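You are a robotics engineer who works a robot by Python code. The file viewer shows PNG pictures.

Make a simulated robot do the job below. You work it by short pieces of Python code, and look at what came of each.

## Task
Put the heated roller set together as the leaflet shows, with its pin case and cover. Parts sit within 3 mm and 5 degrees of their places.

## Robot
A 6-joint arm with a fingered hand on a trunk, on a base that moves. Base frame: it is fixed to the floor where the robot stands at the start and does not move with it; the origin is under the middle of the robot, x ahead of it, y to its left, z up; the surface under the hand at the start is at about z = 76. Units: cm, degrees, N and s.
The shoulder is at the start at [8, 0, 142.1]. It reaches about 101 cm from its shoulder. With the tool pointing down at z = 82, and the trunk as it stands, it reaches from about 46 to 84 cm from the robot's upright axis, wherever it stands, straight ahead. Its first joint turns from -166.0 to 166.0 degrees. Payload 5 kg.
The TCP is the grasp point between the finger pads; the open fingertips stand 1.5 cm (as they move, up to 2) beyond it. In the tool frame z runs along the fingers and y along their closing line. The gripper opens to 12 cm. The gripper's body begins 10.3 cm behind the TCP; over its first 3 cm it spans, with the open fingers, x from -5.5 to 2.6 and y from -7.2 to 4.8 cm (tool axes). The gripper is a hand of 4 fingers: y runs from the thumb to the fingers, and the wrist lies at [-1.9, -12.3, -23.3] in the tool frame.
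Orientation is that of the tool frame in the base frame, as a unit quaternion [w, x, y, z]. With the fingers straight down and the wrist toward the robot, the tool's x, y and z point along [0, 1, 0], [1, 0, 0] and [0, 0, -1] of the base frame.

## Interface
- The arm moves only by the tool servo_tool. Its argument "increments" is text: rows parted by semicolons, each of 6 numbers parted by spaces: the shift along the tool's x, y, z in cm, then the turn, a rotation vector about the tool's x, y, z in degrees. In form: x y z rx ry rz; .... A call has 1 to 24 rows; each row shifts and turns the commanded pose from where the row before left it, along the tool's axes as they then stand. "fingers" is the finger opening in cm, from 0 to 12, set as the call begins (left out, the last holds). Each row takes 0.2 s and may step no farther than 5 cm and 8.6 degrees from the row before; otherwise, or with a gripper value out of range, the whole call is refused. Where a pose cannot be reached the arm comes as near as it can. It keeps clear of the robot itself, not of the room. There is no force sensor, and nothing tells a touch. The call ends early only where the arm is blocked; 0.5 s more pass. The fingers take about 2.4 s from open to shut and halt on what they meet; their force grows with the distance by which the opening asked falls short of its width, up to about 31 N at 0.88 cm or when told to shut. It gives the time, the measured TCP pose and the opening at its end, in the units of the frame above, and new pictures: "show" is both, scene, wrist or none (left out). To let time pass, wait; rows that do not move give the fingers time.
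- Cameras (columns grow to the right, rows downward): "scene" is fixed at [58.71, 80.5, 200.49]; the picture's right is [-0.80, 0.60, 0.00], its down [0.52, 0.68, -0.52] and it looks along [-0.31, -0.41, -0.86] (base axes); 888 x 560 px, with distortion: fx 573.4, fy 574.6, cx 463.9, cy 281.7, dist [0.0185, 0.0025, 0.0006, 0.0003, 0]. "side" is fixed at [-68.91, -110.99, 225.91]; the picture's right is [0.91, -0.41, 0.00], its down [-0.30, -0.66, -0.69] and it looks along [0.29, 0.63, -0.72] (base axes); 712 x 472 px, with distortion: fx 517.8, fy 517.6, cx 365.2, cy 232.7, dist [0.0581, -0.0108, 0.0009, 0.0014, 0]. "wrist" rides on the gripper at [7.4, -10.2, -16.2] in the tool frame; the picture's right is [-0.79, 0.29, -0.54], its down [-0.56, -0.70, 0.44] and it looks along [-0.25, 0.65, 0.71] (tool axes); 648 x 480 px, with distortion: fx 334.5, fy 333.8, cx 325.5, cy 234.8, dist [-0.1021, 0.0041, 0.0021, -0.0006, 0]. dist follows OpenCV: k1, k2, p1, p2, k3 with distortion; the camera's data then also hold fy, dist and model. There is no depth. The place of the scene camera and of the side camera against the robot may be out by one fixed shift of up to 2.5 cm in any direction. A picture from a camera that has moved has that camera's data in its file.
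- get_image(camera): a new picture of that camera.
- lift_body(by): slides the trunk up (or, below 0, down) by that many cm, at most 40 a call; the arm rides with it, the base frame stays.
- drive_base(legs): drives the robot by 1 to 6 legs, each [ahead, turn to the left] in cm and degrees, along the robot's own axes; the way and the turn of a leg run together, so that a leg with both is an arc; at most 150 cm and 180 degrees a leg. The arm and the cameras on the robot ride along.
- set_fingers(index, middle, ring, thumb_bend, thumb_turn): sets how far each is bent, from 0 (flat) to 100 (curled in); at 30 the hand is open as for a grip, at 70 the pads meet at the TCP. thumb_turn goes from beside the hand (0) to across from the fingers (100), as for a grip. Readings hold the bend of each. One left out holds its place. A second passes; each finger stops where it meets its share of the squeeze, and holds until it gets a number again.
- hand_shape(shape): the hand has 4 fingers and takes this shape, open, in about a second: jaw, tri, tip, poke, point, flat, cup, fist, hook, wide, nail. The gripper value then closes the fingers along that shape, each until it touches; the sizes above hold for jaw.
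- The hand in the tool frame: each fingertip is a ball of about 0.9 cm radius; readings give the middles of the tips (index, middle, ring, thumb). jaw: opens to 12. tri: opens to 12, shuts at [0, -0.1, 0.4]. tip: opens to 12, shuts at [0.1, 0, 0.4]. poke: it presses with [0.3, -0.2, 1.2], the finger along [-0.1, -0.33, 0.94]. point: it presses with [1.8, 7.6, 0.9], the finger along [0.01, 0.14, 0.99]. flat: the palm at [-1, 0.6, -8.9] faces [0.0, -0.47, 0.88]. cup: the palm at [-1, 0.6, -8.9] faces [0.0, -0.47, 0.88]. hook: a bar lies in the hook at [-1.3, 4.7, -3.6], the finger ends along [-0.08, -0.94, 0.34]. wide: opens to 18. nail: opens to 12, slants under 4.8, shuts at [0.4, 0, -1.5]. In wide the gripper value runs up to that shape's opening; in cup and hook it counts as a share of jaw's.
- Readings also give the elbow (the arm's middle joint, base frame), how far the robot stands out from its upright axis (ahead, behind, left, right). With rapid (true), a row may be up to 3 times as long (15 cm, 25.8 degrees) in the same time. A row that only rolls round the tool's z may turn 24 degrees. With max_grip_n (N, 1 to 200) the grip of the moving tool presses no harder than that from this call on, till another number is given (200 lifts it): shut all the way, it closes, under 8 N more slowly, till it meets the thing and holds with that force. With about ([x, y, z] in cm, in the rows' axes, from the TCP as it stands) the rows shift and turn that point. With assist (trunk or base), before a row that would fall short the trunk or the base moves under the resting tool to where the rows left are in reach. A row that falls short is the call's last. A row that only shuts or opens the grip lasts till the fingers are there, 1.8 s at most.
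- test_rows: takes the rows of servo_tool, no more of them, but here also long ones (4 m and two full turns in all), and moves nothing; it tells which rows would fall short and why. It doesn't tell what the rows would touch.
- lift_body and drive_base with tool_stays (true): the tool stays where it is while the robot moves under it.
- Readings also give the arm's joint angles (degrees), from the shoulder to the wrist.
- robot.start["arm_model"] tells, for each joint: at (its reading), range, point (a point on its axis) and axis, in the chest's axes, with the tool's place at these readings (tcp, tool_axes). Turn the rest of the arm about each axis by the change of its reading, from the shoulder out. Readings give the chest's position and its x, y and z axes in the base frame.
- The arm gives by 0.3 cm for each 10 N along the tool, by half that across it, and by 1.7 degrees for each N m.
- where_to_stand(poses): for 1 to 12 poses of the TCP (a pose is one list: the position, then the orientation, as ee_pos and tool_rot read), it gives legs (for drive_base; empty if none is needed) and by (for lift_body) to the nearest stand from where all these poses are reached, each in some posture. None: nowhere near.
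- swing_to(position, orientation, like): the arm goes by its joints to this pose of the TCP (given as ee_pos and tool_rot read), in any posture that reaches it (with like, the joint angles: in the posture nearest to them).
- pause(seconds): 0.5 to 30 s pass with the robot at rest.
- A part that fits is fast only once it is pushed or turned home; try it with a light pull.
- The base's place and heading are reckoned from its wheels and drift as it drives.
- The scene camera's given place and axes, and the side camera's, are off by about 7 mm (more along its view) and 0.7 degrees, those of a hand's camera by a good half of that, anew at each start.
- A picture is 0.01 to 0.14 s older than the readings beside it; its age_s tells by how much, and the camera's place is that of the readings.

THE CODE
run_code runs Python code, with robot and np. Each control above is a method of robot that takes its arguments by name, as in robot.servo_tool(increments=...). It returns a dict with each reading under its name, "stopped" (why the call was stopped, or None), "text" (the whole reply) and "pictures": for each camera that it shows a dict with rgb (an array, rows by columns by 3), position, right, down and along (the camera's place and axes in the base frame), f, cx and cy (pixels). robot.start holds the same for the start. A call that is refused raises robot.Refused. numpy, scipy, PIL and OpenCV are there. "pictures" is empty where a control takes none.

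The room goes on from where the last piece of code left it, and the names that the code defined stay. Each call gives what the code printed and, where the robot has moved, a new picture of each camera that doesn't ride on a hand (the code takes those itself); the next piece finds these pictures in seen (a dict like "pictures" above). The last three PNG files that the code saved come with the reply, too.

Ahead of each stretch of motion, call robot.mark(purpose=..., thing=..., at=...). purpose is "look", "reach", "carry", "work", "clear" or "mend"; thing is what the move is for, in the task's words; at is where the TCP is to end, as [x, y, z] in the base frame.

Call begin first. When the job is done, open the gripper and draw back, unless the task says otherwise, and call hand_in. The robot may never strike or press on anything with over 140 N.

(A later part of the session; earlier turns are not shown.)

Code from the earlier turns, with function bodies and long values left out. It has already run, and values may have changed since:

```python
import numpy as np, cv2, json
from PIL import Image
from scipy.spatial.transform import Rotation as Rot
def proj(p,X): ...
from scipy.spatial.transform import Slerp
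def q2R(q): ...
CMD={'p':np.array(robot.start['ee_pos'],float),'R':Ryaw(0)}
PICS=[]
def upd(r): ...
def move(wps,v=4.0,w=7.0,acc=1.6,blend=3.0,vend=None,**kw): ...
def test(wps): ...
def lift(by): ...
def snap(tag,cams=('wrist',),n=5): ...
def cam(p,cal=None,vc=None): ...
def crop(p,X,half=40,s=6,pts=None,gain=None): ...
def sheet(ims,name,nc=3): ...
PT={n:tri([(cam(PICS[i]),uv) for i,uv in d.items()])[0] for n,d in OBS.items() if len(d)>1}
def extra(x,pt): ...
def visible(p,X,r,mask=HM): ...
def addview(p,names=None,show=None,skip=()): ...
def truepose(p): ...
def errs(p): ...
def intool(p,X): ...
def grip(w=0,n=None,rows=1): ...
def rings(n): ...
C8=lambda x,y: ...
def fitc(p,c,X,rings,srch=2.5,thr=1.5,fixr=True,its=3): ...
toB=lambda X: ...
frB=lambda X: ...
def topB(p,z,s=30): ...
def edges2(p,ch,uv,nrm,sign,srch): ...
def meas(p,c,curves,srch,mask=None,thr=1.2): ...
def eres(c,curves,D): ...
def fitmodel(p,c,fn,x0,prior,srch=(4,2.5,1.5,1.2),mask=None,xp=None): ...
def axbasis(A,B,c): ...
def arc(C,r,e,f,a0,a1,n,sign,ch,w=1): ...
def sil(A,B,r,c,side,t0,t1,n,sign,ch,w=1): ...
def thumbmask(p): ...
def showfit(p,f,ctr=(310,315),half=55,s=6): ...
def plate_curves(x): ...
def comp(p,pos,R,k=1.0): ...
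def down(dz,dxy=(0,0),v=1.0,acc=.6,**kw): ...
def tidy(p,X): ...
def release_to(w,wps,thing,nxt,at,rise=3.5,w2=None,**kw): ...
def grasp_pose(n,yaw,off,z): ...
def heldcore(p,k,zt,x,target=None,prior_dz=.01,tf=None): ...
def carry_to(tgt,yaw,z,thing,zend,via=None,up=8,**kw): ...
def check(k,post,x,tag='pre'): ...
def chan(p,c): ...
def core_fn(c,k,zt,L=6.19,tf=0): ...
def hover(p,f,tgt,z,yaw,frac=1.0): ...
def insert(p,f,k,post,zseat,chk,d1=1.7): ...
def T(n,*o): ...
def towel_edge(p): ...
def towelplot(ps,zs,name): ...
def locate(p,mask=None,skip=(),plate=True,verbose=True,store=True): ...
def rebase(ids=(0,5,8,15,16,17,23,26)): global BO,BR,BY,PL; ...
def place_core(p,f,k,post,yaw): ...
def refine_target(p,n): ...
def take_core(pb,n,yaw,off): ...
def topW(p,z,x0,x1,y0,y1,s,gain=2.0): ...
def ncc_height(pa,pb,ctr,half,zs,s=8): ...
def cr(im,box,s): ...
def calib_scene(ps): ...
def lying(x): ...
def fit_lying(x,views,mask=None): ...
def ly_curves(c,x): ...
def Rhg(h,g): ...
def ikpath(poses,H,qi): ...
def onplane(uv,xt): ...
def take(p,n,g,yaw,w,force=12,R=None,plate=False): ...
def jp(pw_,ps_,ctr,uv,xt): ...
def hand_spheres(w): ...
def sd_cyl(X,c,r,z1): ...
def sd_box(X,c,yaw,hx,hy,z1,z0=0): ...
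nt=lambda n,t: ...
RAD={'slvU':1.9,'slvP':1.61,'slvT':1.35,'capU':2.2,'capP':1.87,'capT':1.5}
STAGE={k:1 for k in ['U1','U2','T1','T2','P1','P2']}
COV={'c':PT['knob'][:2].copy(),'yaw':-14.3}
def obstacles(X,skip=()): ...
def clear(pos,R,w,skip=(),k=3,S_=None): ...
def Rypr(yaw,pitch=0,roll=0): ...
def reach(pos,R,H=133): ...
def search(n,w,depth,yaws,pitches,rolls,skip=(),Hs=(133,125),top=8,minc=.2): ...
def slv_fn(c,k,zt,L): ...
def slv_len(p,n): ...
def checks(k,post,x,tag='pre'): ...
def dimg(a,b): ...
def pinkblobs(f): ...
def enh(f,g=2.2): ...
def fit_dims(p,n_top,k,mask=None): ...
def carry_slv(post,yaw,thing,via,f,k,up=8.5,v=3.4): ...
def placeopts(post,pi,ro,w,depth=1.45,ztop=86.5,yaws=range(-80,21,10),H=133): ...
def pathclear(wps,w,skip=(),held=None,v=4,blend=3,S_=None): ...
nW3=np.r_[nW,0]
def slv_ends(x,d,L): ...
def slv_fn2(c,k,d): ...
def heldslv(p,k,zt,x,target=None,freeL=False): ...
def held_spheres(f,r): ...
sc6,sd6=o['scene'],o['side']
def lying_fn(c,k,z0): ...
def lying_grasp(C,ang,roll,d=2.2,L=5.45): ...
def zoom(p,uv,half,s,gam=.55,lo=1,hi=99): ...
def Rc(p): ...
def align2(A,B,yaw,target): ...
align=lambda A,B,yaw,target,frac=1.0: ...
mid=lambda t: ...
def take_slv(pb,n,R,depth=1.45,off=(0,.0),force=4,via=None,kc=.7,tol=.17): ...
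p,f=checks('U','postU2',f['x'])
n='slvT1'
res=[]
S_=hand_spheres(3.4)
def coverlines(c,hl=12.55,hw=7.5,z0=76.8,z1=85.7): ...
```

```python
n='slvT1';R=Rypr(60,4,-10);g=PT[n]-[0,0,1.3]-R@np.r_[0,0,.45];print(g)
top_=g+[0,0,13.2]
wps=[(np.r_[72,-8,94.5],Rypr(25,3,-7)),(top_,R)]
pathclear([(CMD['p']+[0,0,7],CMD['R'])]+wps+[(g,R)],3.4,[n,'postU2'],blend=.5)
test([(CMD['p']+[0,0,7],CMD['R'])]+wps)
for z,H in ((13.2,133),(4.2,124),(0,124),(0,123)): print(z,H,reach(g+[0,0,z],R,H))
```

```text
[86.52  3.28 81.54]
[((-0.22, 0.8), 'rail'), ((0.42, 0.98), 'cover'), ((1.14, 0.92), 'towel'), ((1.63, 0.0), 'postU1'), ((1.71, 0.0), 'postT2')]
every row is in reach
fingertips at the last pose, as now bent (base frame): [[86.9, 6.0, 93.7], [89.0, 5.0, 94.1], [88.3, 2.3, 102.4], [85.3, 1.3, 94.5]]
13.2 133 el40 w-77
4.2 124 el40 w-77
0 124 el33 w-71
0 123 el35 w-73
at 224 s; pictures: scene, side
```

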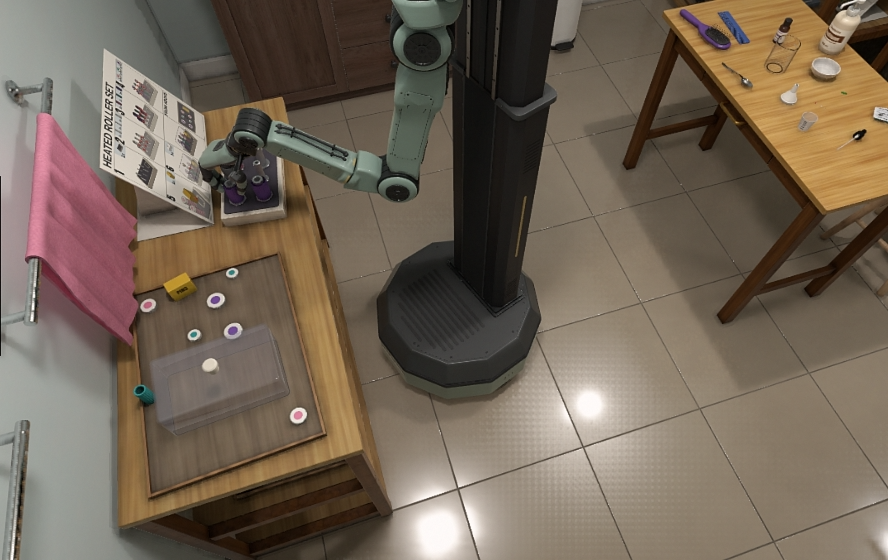

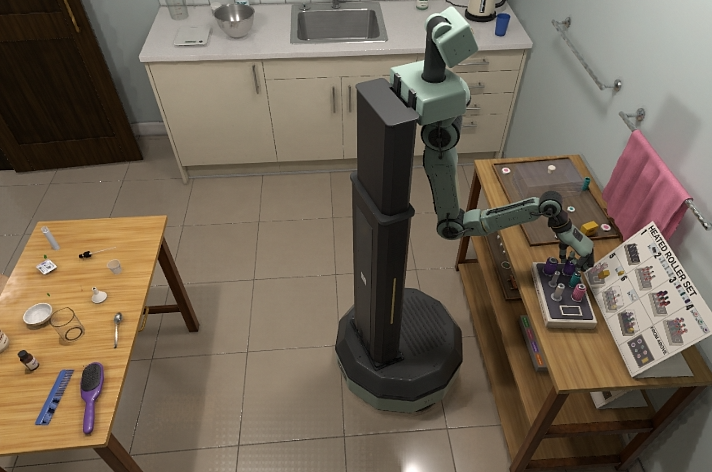

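```python
S_=hand_spheres(3.4)
for dz in (0,3,5,7,9,11,13):
    row=[]
    for dn in (0,1,2,4):
        X=g+[0,0,dz]-dn*nW3+S_[:,:3]@R.T;o=obstacles(X,[n]);row.append(tuple(round(float((o[k]-S_[:,3]).min()),1) for k in('cover','rail','towel')))
    X=g+[0,0,dz]+S_[:,:3]@R.T;o=obstacles(X,[n]);print(dz,row,S_[np.argmin(o['rail']-S_[:,3])].round(1))
cs=cam(sc6);cd=cam(sd6)
rl=np.array([np.r_[nt(82.8,t),115.1] for t in np.linspace(-29,33,32)])
sheet([crop(sc6,(70,290),70,6,[proj(cs,rl)]),crop(sd6,(645,150),70,6,[proj(cd,rl)])],'a.png',2)
```

```text
0 [(0.4, 2.1, 1.1), (-0.5, 3.0, 2.1), (-1.5, 4.0, 3.1), (-2.6, 5.9, 5.0)] [ -1.9 -16.5 -28.9   5.5]
3 [(1.2, 1.6, 1.1), (0.2, 2.6, 2.1), (-0.6, 3.6, 3.1), (-2.2, 5.6, 5.0)] [ -1.9 -16.5 -28.9   5.5]
5 [(1.8, 1.6, 1.1), (0.9, 2.6, 2.1), (0.0, 3.6, 3.1), (-0.9, 5.6, 5.0)] [ -1.9 -16.5 -28.9   5.5]
7 [(2.8, 1.7, 1.2), (2.0, 2.7, 2.1), (1.4, 3.7, 3.1), (1.1, 5.7, 5.0)] [ -1.9 -14.8 -26.6   4.8]
9 [(4.1, 1.4, 1.2), (3.6, 2.4, 2.1), (3.2, 3.4, 3.1), (3.1, 5.3, 5.0)] [ -1.9 -11.2 -21.9   3.7]
11 [(5.8, 1.1, 1.2), (5.4, 1.8, 2.1), (5.2, 2.5, 3.1), (5.1, 4.2, 5.0)] [ -1.9  -9.5 -19.6   3.4]
13 [(7.7, -0.2, 1.3), (7.4, 0.7, 2.2), (7.2, 1.6, 3.1), (7.1, 3.5, 5.1)] [ -3.1  -7.  -17.5   2.9]
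at 224 s; pictures: a.png
```

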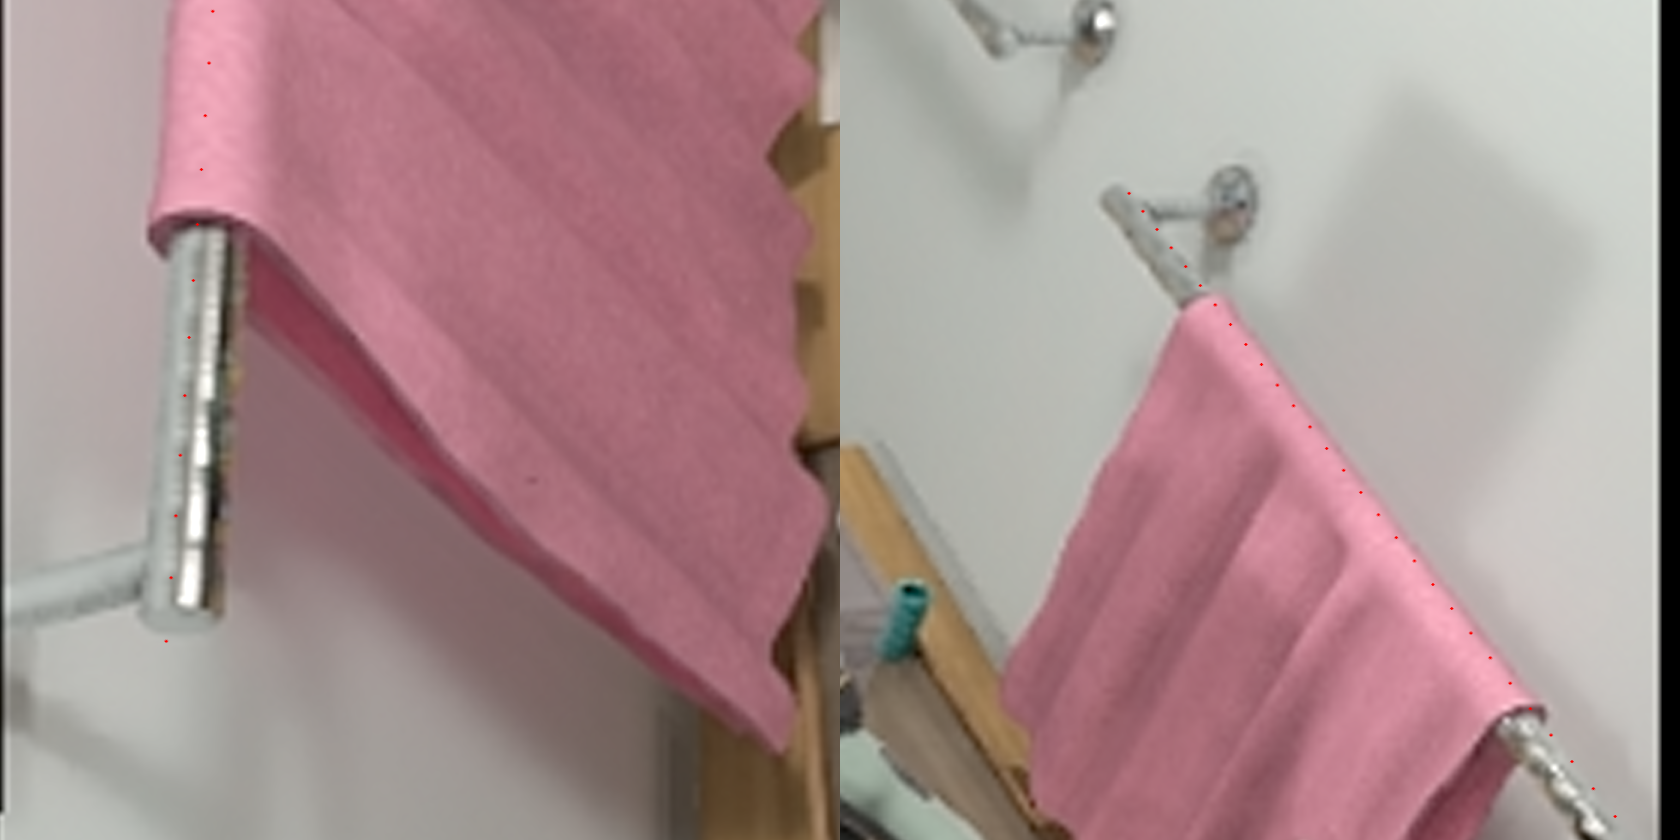

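```python
n='slvT1';R=Rypr(60,5,-11);g=PT[n]-[0,0,1.35]-R@np.r_[0,0,.45];print(g,reach(g,R,125))
wps=[(np.r_[70,-10,93.5],Rypr(22,3,-7)),(g+[0,0,10.8]-6*nW3,Rypr(55,5,-11)),(g+[0,0,10.7],R)]
pathclear([(CMD['p']+[0,0,7],CMD['R'])]+wps,3.4,[n,'postU2'],blend=3.5)
test([(CMD['p']+[0,0,7],CMD['R'])]+wps)
q=release_to(4.2,wps,'purple sleeve','teal sleeve',g,rise=7,w2=3.6,v=4.2,w=7.5,blend=3.5) if 0 else None
robot.mark(purpose='clear',thing='purple sleeve',at=tidy(0,CMD['p']+[0,0,7]))
r=upd(robot.servo_tool(increments='0 0 0 0 0 0',fingers=4.1));q=snap('released U2')
robot.mark(purpose='reach',thing='teal sleeve',at=tidy(0,g))
move([(CMD['p']+[0,0,7],CMD['R'])]+wps,v=4.4,w=7.5,blend=3.5)
pb=snap('above '+n);locate(pb,skip=[n],plate=False)
Image.fromarray(cv2.resize(pb['rgb'],None,fx=2,fy=2,interpolation=cv2.INTER_CUBIC)).save('b.png')
sheet([crop(q,(290,360),110,3),crop(pb,PT[n],55,6)],'a.png',2)
refine_target(pb,n)
```

```text
[86.52  3.29 81.49] el33 w-70
[((1.46, 0.98), 'rail'), ((1.63, 0.0), 'postU1'), ((1.71, 0.0), 'postT2'), ((1.73, 0.98), 'towel'), ((3.68, 0.98), 'wall')]
every row is in reach
fingertips at the last pose, as now bent (base frame): [[86.9, 6.0, 91.2], [89.0, 5.0, 91.6], [88.2, 2.5, 99.9], [85.3, 1.3, 92.0]]
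t 229.9 pos [86.73, 3.52, 92.21] err [0.21 0.23 0.02] rot err [-0.2  -0.14  0.17] w 4.02 H 132.98 stop None q [3.2, 59.6, 0.0, 38.3, 24.4, -74.5, -68.1]
view 141 vc [-0.02  0.04 -0.03  0.02  0.05 -0.19] sd [0.02 0.03 0.04] plate n 0 rms 0.00 capT2[-0. -0.] knob[0.1 0. ]
  true-cmd [ 0.2   0.29 -0.02] [-0.13 -0.13 -0.01]
target shift [-0.06 -0.06  0.  ] rms 0.21 48
at 230 s; pictures: scene, side, b.png, a.png
```

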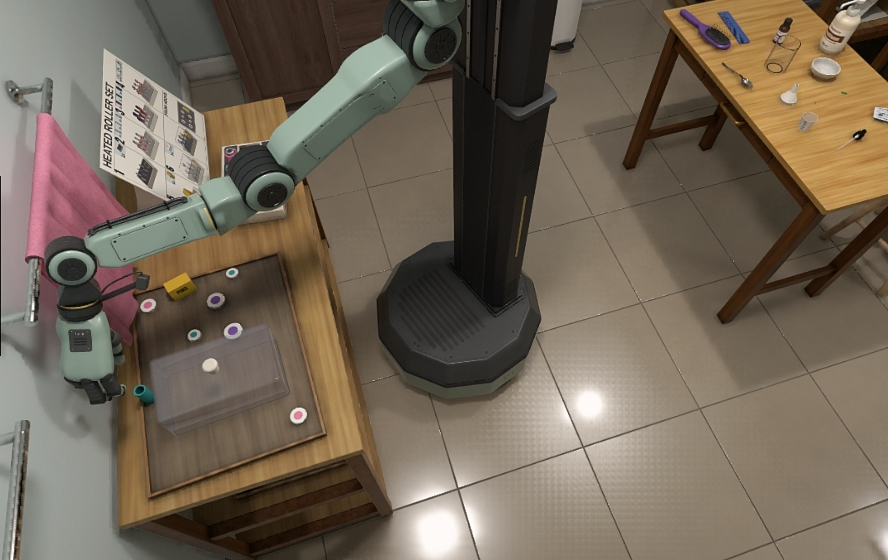

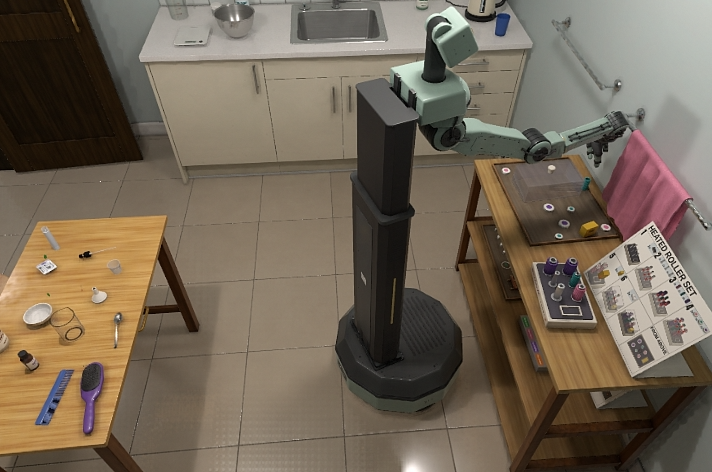

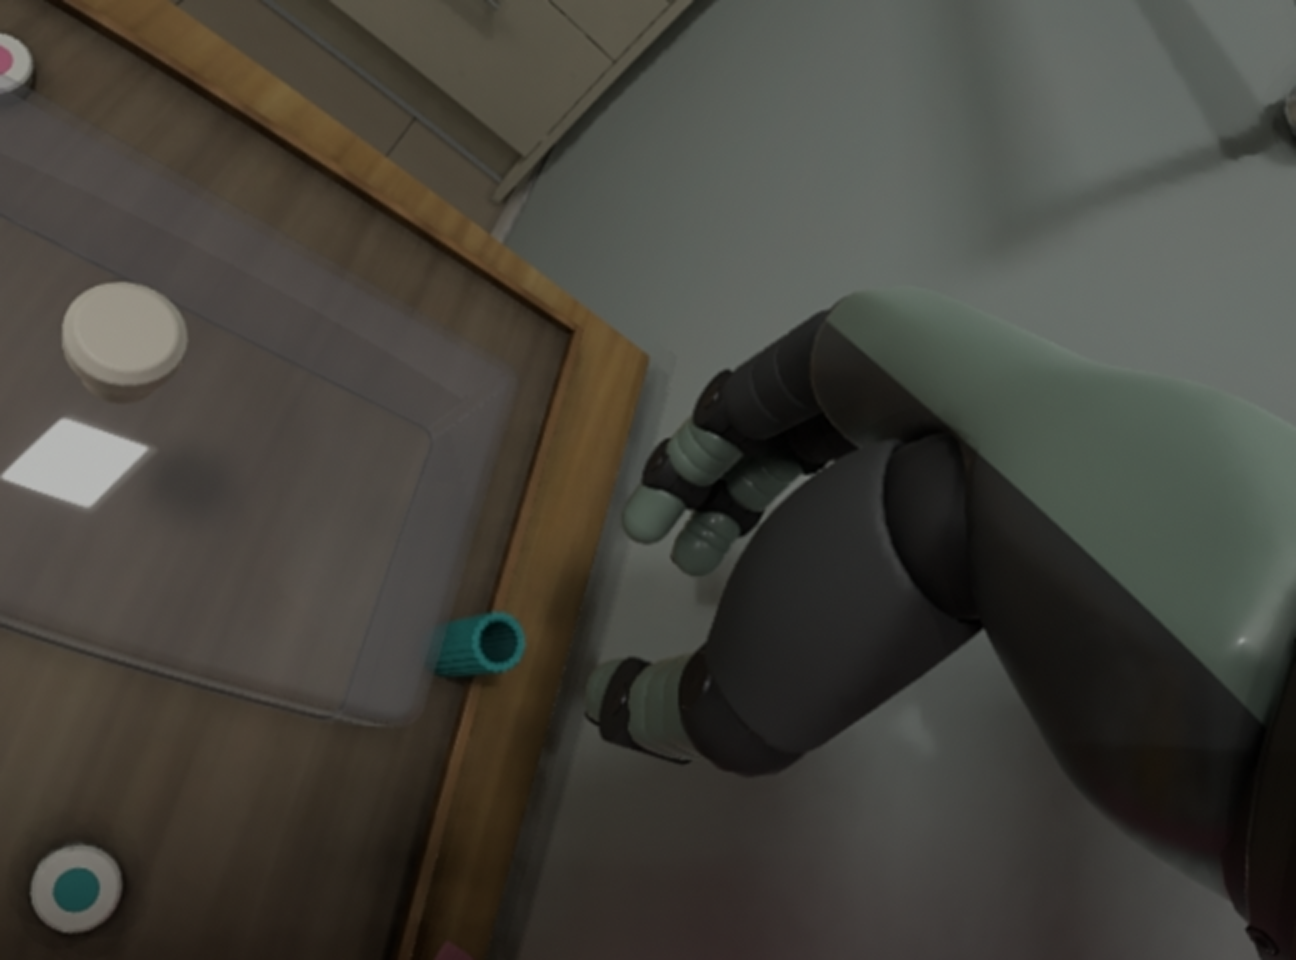

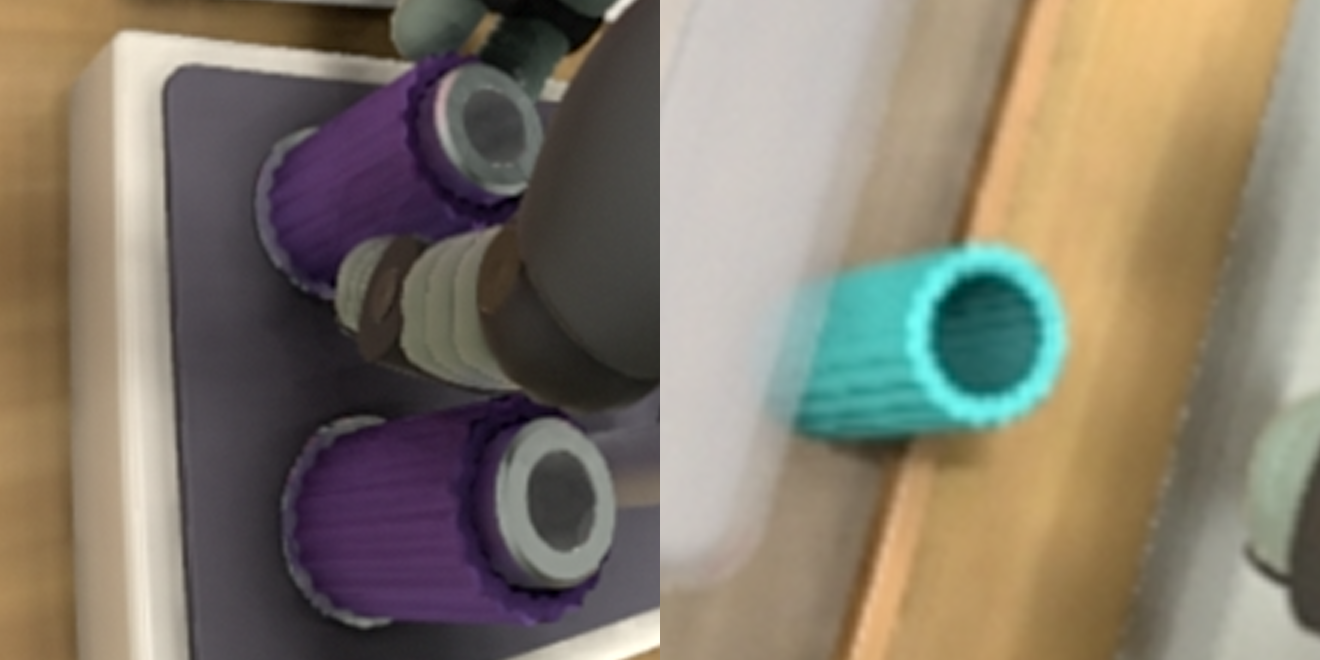

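```python
lift(-8)
pb=snap('low above '+n);locate(pb,skip=[n],plate=False);refine_target(pb,n)
print(intool(pb,PT[n]),intool(pb,PT[n]+[0,0,1.35]))
sheet([crop(pb,(290,320),110,4,[coverlines(cam(pb))])],'a.png',1)
```

```text
t 231.5 pos [86.67, 3.47, 84.27] err [0.15 0.18 0.08] rot err [-0.08 -0.19 -0.07] w 4.02 H 124.99 stop None q [3.2, 59.6, 0.0, 38.0, 24.4, -74.1, -68.2]
view 142 vc [ 0.06  0.04  0.03  0.    0.01 -0.02] sd [0.02 0.06 0.07] plate n 0 rms 0.00 knob[ 0. -0.]
  true-cmd [0.28 0.23 0.08] [-0.17 -0.19 -0.  ]
target shift [0.   0.02 0.  ] rms 0.26 44
[ 0.43 -0.28  1.85] [ 0.17 -0.4   0.53]
at 231 s; pictures: scene, side, a.png
```

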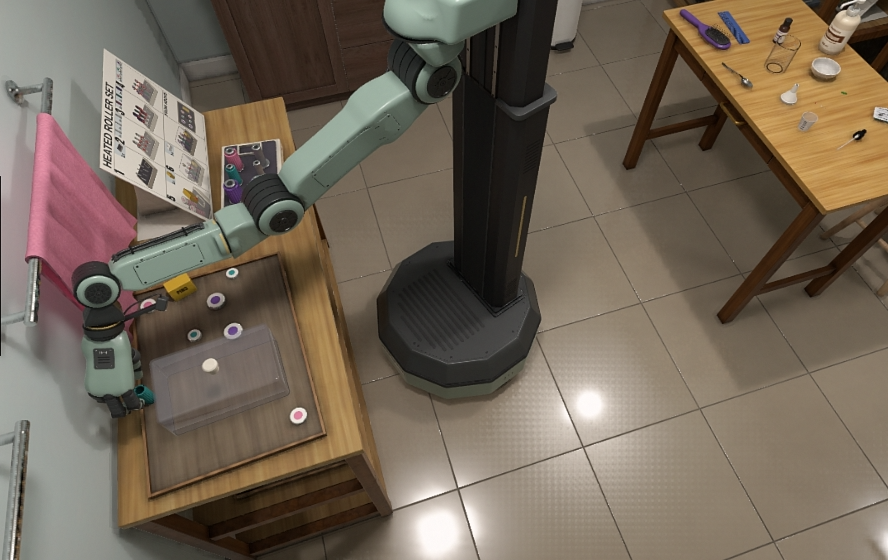

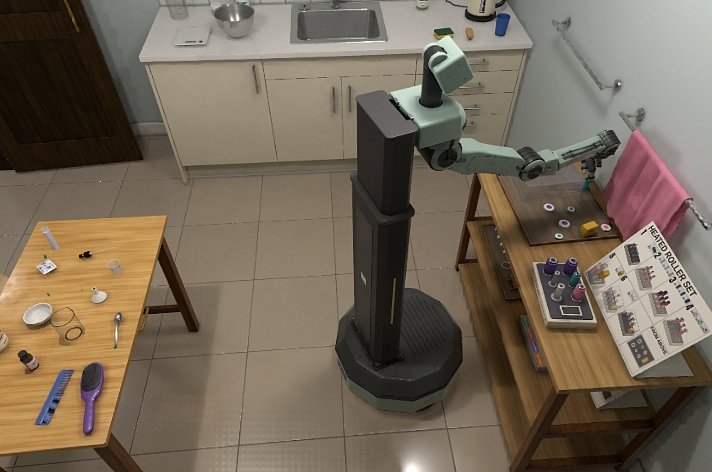

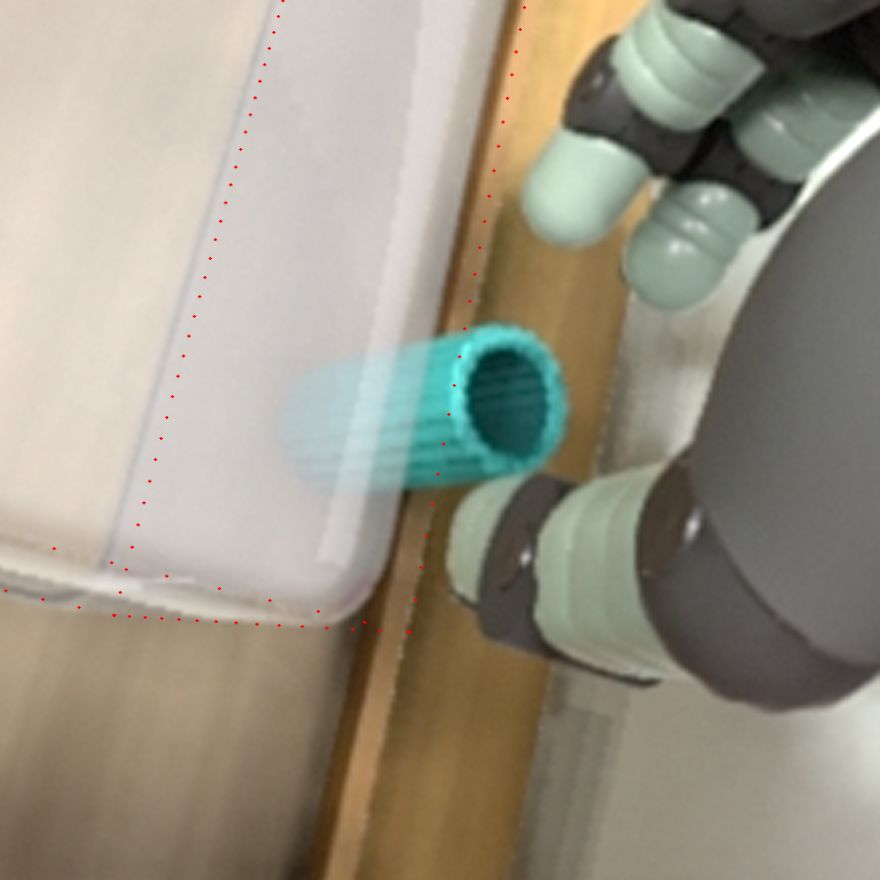

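```python
f=take_slv(pb,'slvT1',R,depth=1.35,kc=.95,via=1.9)
```

```text
t 232.5 pos [86.51, 3.1, 81.38] err [ 0.31  0.07 -0.03] rot err [-0.22 -0.26 -0.08] w 4.02 H 124.99 stop None q [3.5, 58.9, 0.0, 34.7, 25.0, -70.7, -70.2]
view 143 vc [0. 0. 0. 0. 0. 0.] sd [0.08 0.08 0.08] plate n 0 rms 0.00 
  true-cmd [0.28 0.11 0.01] [-0.33 -0.29 -0.06]
grip point in tool [0.08 0.09 0.45] depth 1.4386282981823384
held [ 0.05  0.01  0.18  0.1  -0.  ] rms 0.17 [53, 9, 29, 30, 16] top [-0.05 -0.08 82.41] bottom [ 0.06 -0.07 76.81]
t 233.8 pos [86.51, 3.11, 81.39] err [ 0.31  0.08 -0.02] rot err [-0.26 -0.36  0.04] w 1.75 H 124.99 stop None q [3.5, 58.9, 0.0, 34.8, 25.0, -70.7, -70.2]
[[1.09, 1.58, 0.54], [-1.13, 1.64, 0.54], [-3.31, -0.84, -7.07], [0.03, -2.11, 0.33]]
held [ 0.05 -0.05  0.19  0.09 -0.  ] rms 0.15 [38, 5, 27, 28, 0] top [-0.06 -0.1  82.42] bottom [-0.01 -0.15 76.82]
at 234 s; pictures: scene, side, b.png
```

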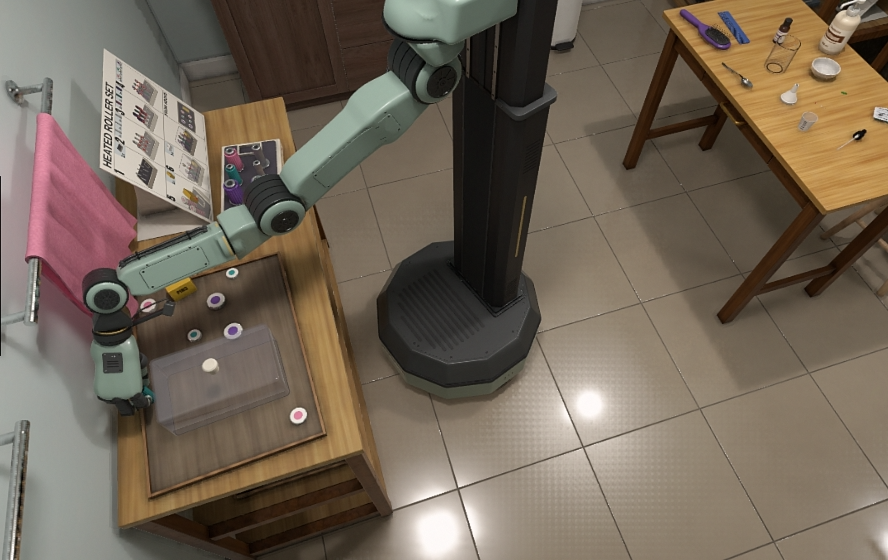

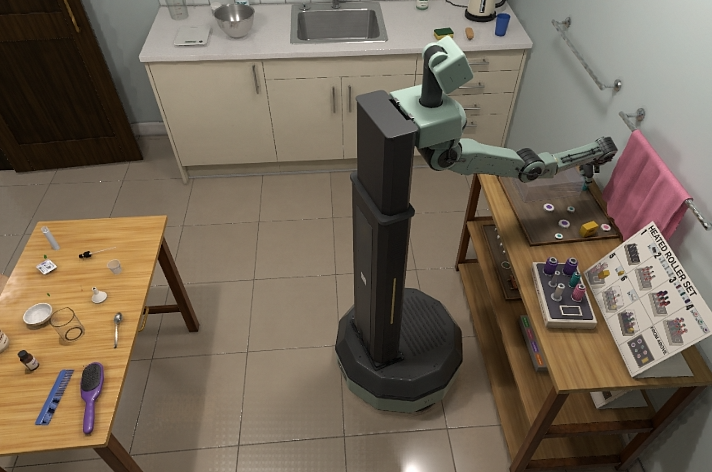

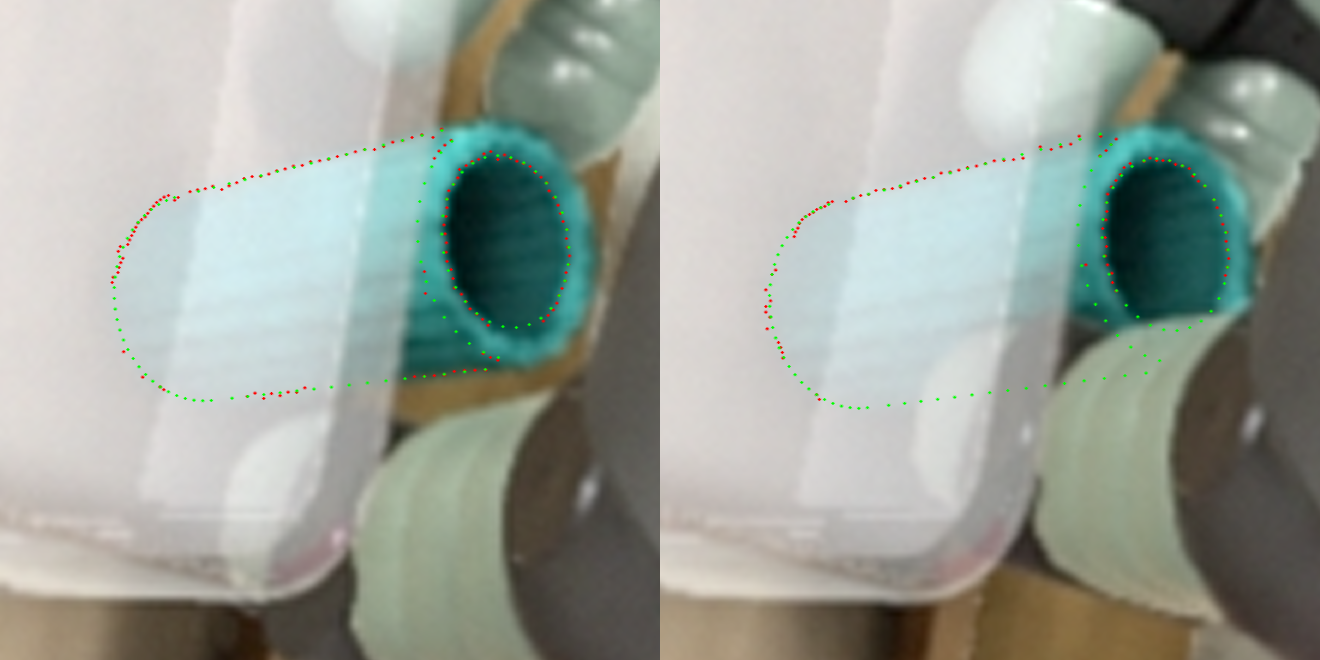

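```python
robot.mark(purpose='carry',thing='teal sleeve',at=[38.5,-35.6,85.5])
lift(8)
h=snap('lifted T1');locate(h,plate=False);f1=heldslv(h,'T',0,f['x'])
assert f1['rms']<.35 and sum(f1['n'])>90 and np.abs(f1['x'][:2]-f['x'][:2]).max()<.2
f=f1;c0=CMD['p'].copy()
yawp=-25
pos,Rp=align(f['A'],f['B'],yawp,np.r_[PT['postT1'][:2]+[0,-.12],88.4])
R0=CMD['R'];mid=lambda t:Slerp([0,1],Rot.from_matrix([R0,Rp]))(t).as_matrix()
w=[(c0+[0,0,2.6]-.6*nW3,R0),(c0+[0,0,3.3]-7*nW3,mid(.1)),(np.r_[50,-22,94],mid(.8)),(pos+[0,0,.9],Rp),(pos,Rp)]
pathclear(w,1.9,['postT1'],held_spheres(f,1.25).tolist()+[np.r_[f['B'],.3]],blend=3);test(w)
print(clear(pos-[0,0,7.4],Rp,3.2,['postT1']))
move(w,v=3.4,acc=1.1,blend=3)
p,f=checks('T','postT1',f['x']);print(p['tips'].tolist())
sheet([showfit(p,f),crop(p,(290,360),110,3)],'a.png',2)
```

```text
t 235.3 pos [86.52, 3.23, 89.33] err [ 0.32  0.2  -0.08] rot err [-0.37 -0.33  0.03] w 1.89 H 132.8 stop None q [3.4, 58.8, 0.0, 35.0, 25.0, -70.8, -70.1]
view 145 vc [-0.01  0.07 -0.    0.02  0.   -0.02] sd [0.01 0.03 0.03] plate n 0 rms 0.00 capT2[-0. -0.] knob[ 0. -0.]
  true-cmd [ 0.36  0.27 -0.14] [-0.35 -0.3  -0.04]
held [ 0.06 -0.03  0.16  0.07  0.  ] rms 0.15 [40, 14, 59, 30, 4]
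[((1.72, 0.07), 'cover'), ((1.93, 0.0), 'towel'), ((1.95, 0.87), 'postU1'), ((2.11, 0.0), 'rail'), ((3.96, 0.85), 'postU2')]
every row is in reach
fingertips at the last pose, as now bent (base frame): [[40.6, -35.1, 92.4], [39.7, -37.3, 92.6], [37.8, -37.3, 100.9], [36.8, -34.6, 92.9]]
[(0.77, 'postT2'), (2.23, 'postU2'), (2.72, 'postU1')]
t 240.5 pos [38.55, -35.53, 93.15] err [0.01 0.17 0.14] rot err [-0.14 -0.02 -0.26] w 1.71 H 133.0 stop None q [53.4, 11.2, 0.0, 128.8, 8.4, -106.6, -26.5]
view 146 vc [-0.01 -0.02  0.04  0.09 -0.01 -0.06] sd [0.02 0.02 0.03] plate n 89 rms 0.11 capU1[ 0.  -0.1] capT1[ 0. -0.]
  true-cmd [0.   0.12 0.16] [-0.14  0.03 -0.09]
held [ 0.02 -0.1   0.13  0.04 -0.  ] rms 0.20 [39, 5, 49, 25, 2] top [-0.02  0.01 94.17] bottom [-0.23 -0.07 88.57]
[[1.09, 1.67, 0.48], [-1.13, 1.64, 0.54], [-3.35, -0.66, -7.17], [0.08, -2.1, 0.42]]
at 240 s; pictures: scene, side, a.png
```

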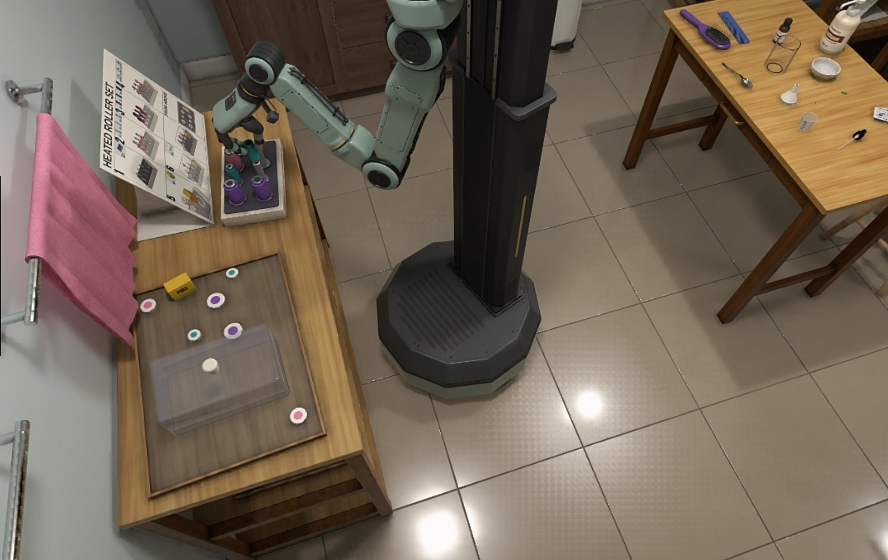

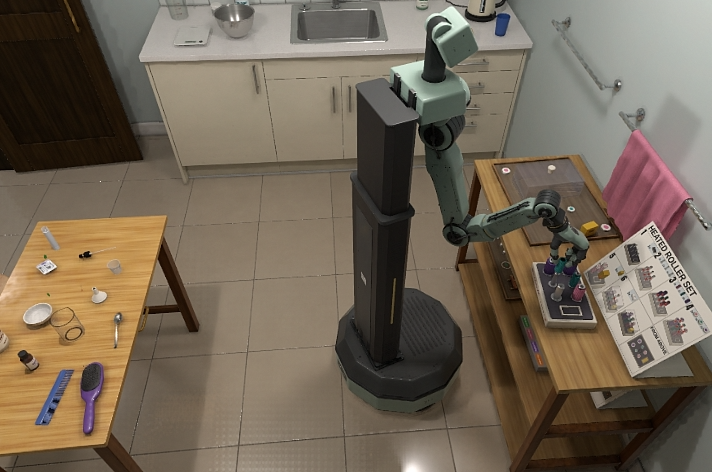

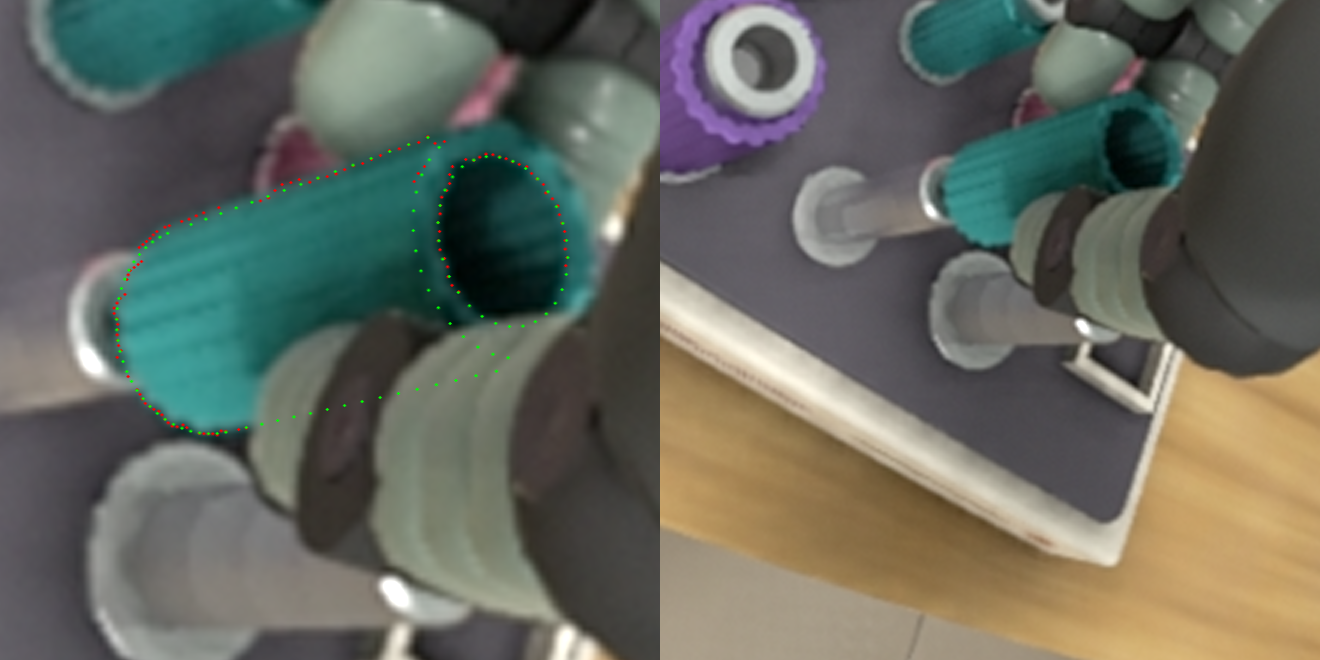

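```python
hover(p,f,PT['postT1'],87.5,-25)
p,f=checks('T','postT1',f['x'])
sheet([showfit(p,f),crop(p,(290,360),110,3)],'b.png',2)
assert np.linalg.norm(f['wB'][:2]-PT['postT1'][:2])<.25
p3,f3=insert(p,f,'T','postT1',81.0,checks)
```

```text
t 241.4 pos [38.77, -35.54, 92.19] err [0.17 0.16 0.24] rot err [-0.42  0.16 -0.22] w 1.61 H 133.0 stop None q [54.4, 9.5, 0.0, 128.1, 10.6, -103.4, -26.2]
view 147 vc [ 0.04  0.01 -0.07  0.02  0.03  0.06] sd [0.02 0.02 0.03] plate n 90 rms 0.10 capU1[ 0. -0.] capT1[ 0.1 -0. ]
  true-cmd [0.14 0.17 0.1 ] [-0.37  0.15 -0.26]
held [ 0.03 -0.09  0.13  0.07 -0.  ] rms 0.17 [40, 4, 46, 29, 0] top [ 0.11  0.07 93.04] bottom [ 0.22 -0.01 87.44]
t 242.9 pos [38.66, -35.4, 90.3] err [0.28 0.3  0.05] rot err [-0.56 -0.06 -0.3 ] w 1.69 H 133.0 stop None q [54.6, 7.6, 0.0, 127.0, 10.6, -100.5, -26.8]
view 148 vc [ 0.04 -0.17 -0.03  0.03  0.04 -0.02] sd [0.01 0.02 0.02] plate n 86 rms 0.11 capT1[ 0.1 -0.1]
  true-cmd [0.23 0.22 0.12] [-0.4   0.1  -0.23]
held [ 0.09 -0.08  0.09  0.01  0.  ] rms 0.22 [38, 11, 50, 29, 1] top [ 0.11  0.2  91.35] bottom [-0.17  0.05 85.76]
t 244.6 pos [38.55, -35.79, 85.45] err [ 0.25  0.04 -0.04] rot err [-0.56 -0.06 -0.3 ] w 1.77 H 133.0 stop None q [54.8, 3.7, 0.0, 122.2, 10.6, -92.0, -28.6]
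view 149 vc [ 0.03 -0.07 -0.14  0.1   0.04  0.06] sd [0.01 0.01 0.02] plate n 79 rms 0.10 capT1[ 0.1 -0.1]
  true-cmd [ 0.24  0.17 -0.  ] [-0.37  0.03 -0.2 ]
held [ 0.25 -0.12  0.15 -0.03 -0.  ] rms 0.20 [22, 5, 48, 23, 0] top [ 0.1   0.07 86.44] bottom [-0.24  0.32 80.86]
at 245 s; pictures: scene, side, b.png, a.png
```

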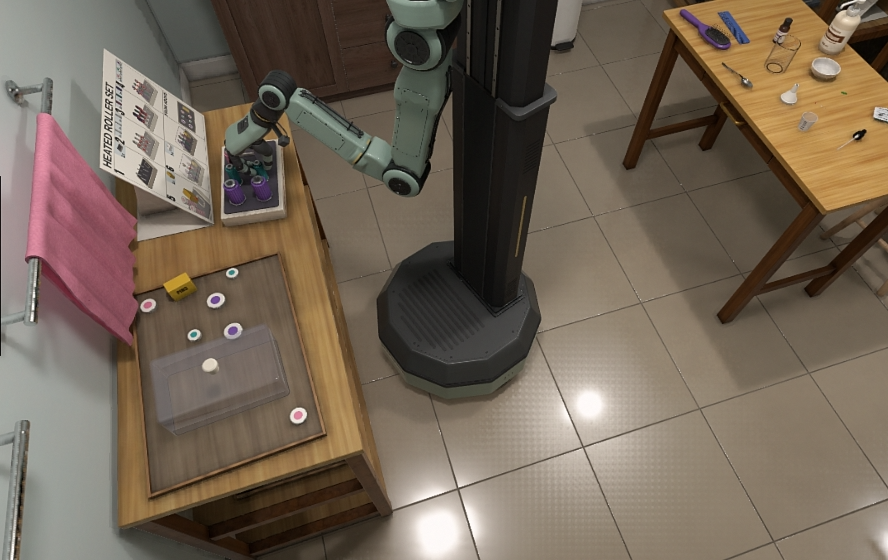

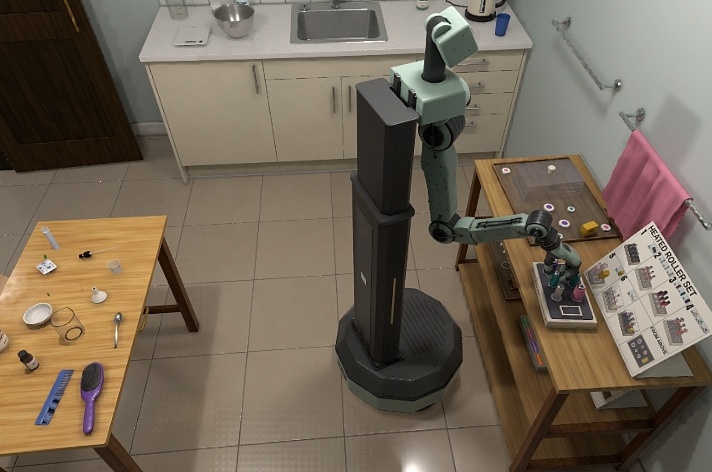

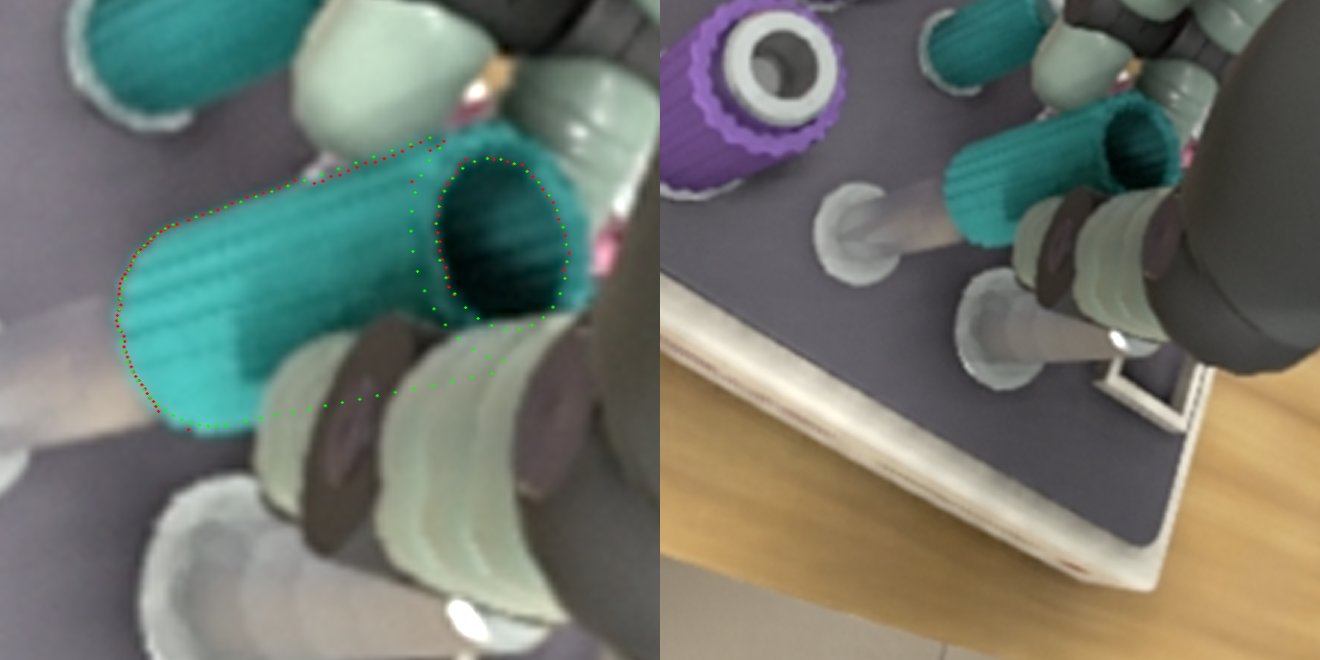

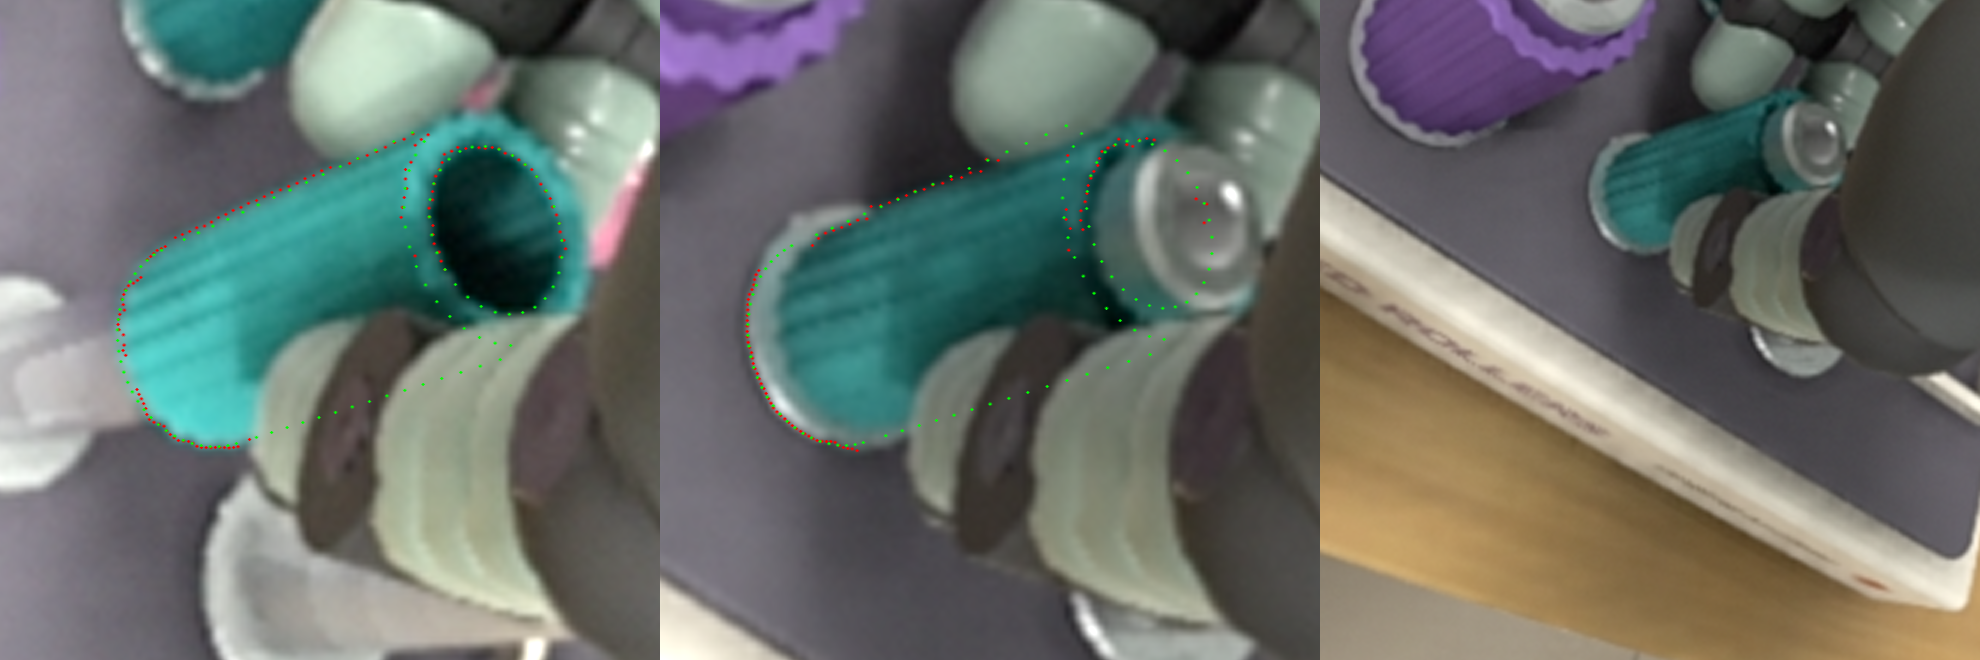

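```python
STAGE['T1']=2
o=snap('search',('scene','side'),n=16);sc7,sd7=o['scene'],o['side']
Image.fromarray(cr(enh(sc7['f32']),(100,0,600,560),2.6)).save('a.png')
Image.fromarray(cr(enh(sd7['f32']),(300,140,712,472),3.6)).save('b.png')
ims=[cv2.resize(enh(PICS[i]['f32']).astype(np.uint8),None,fx=1,fy=1) for i in (100,107,123,146,136,104)]
sheet(ims,'c.png',3)
```

```text
at 245 s; pictures: a.png, b.png, c.png
```

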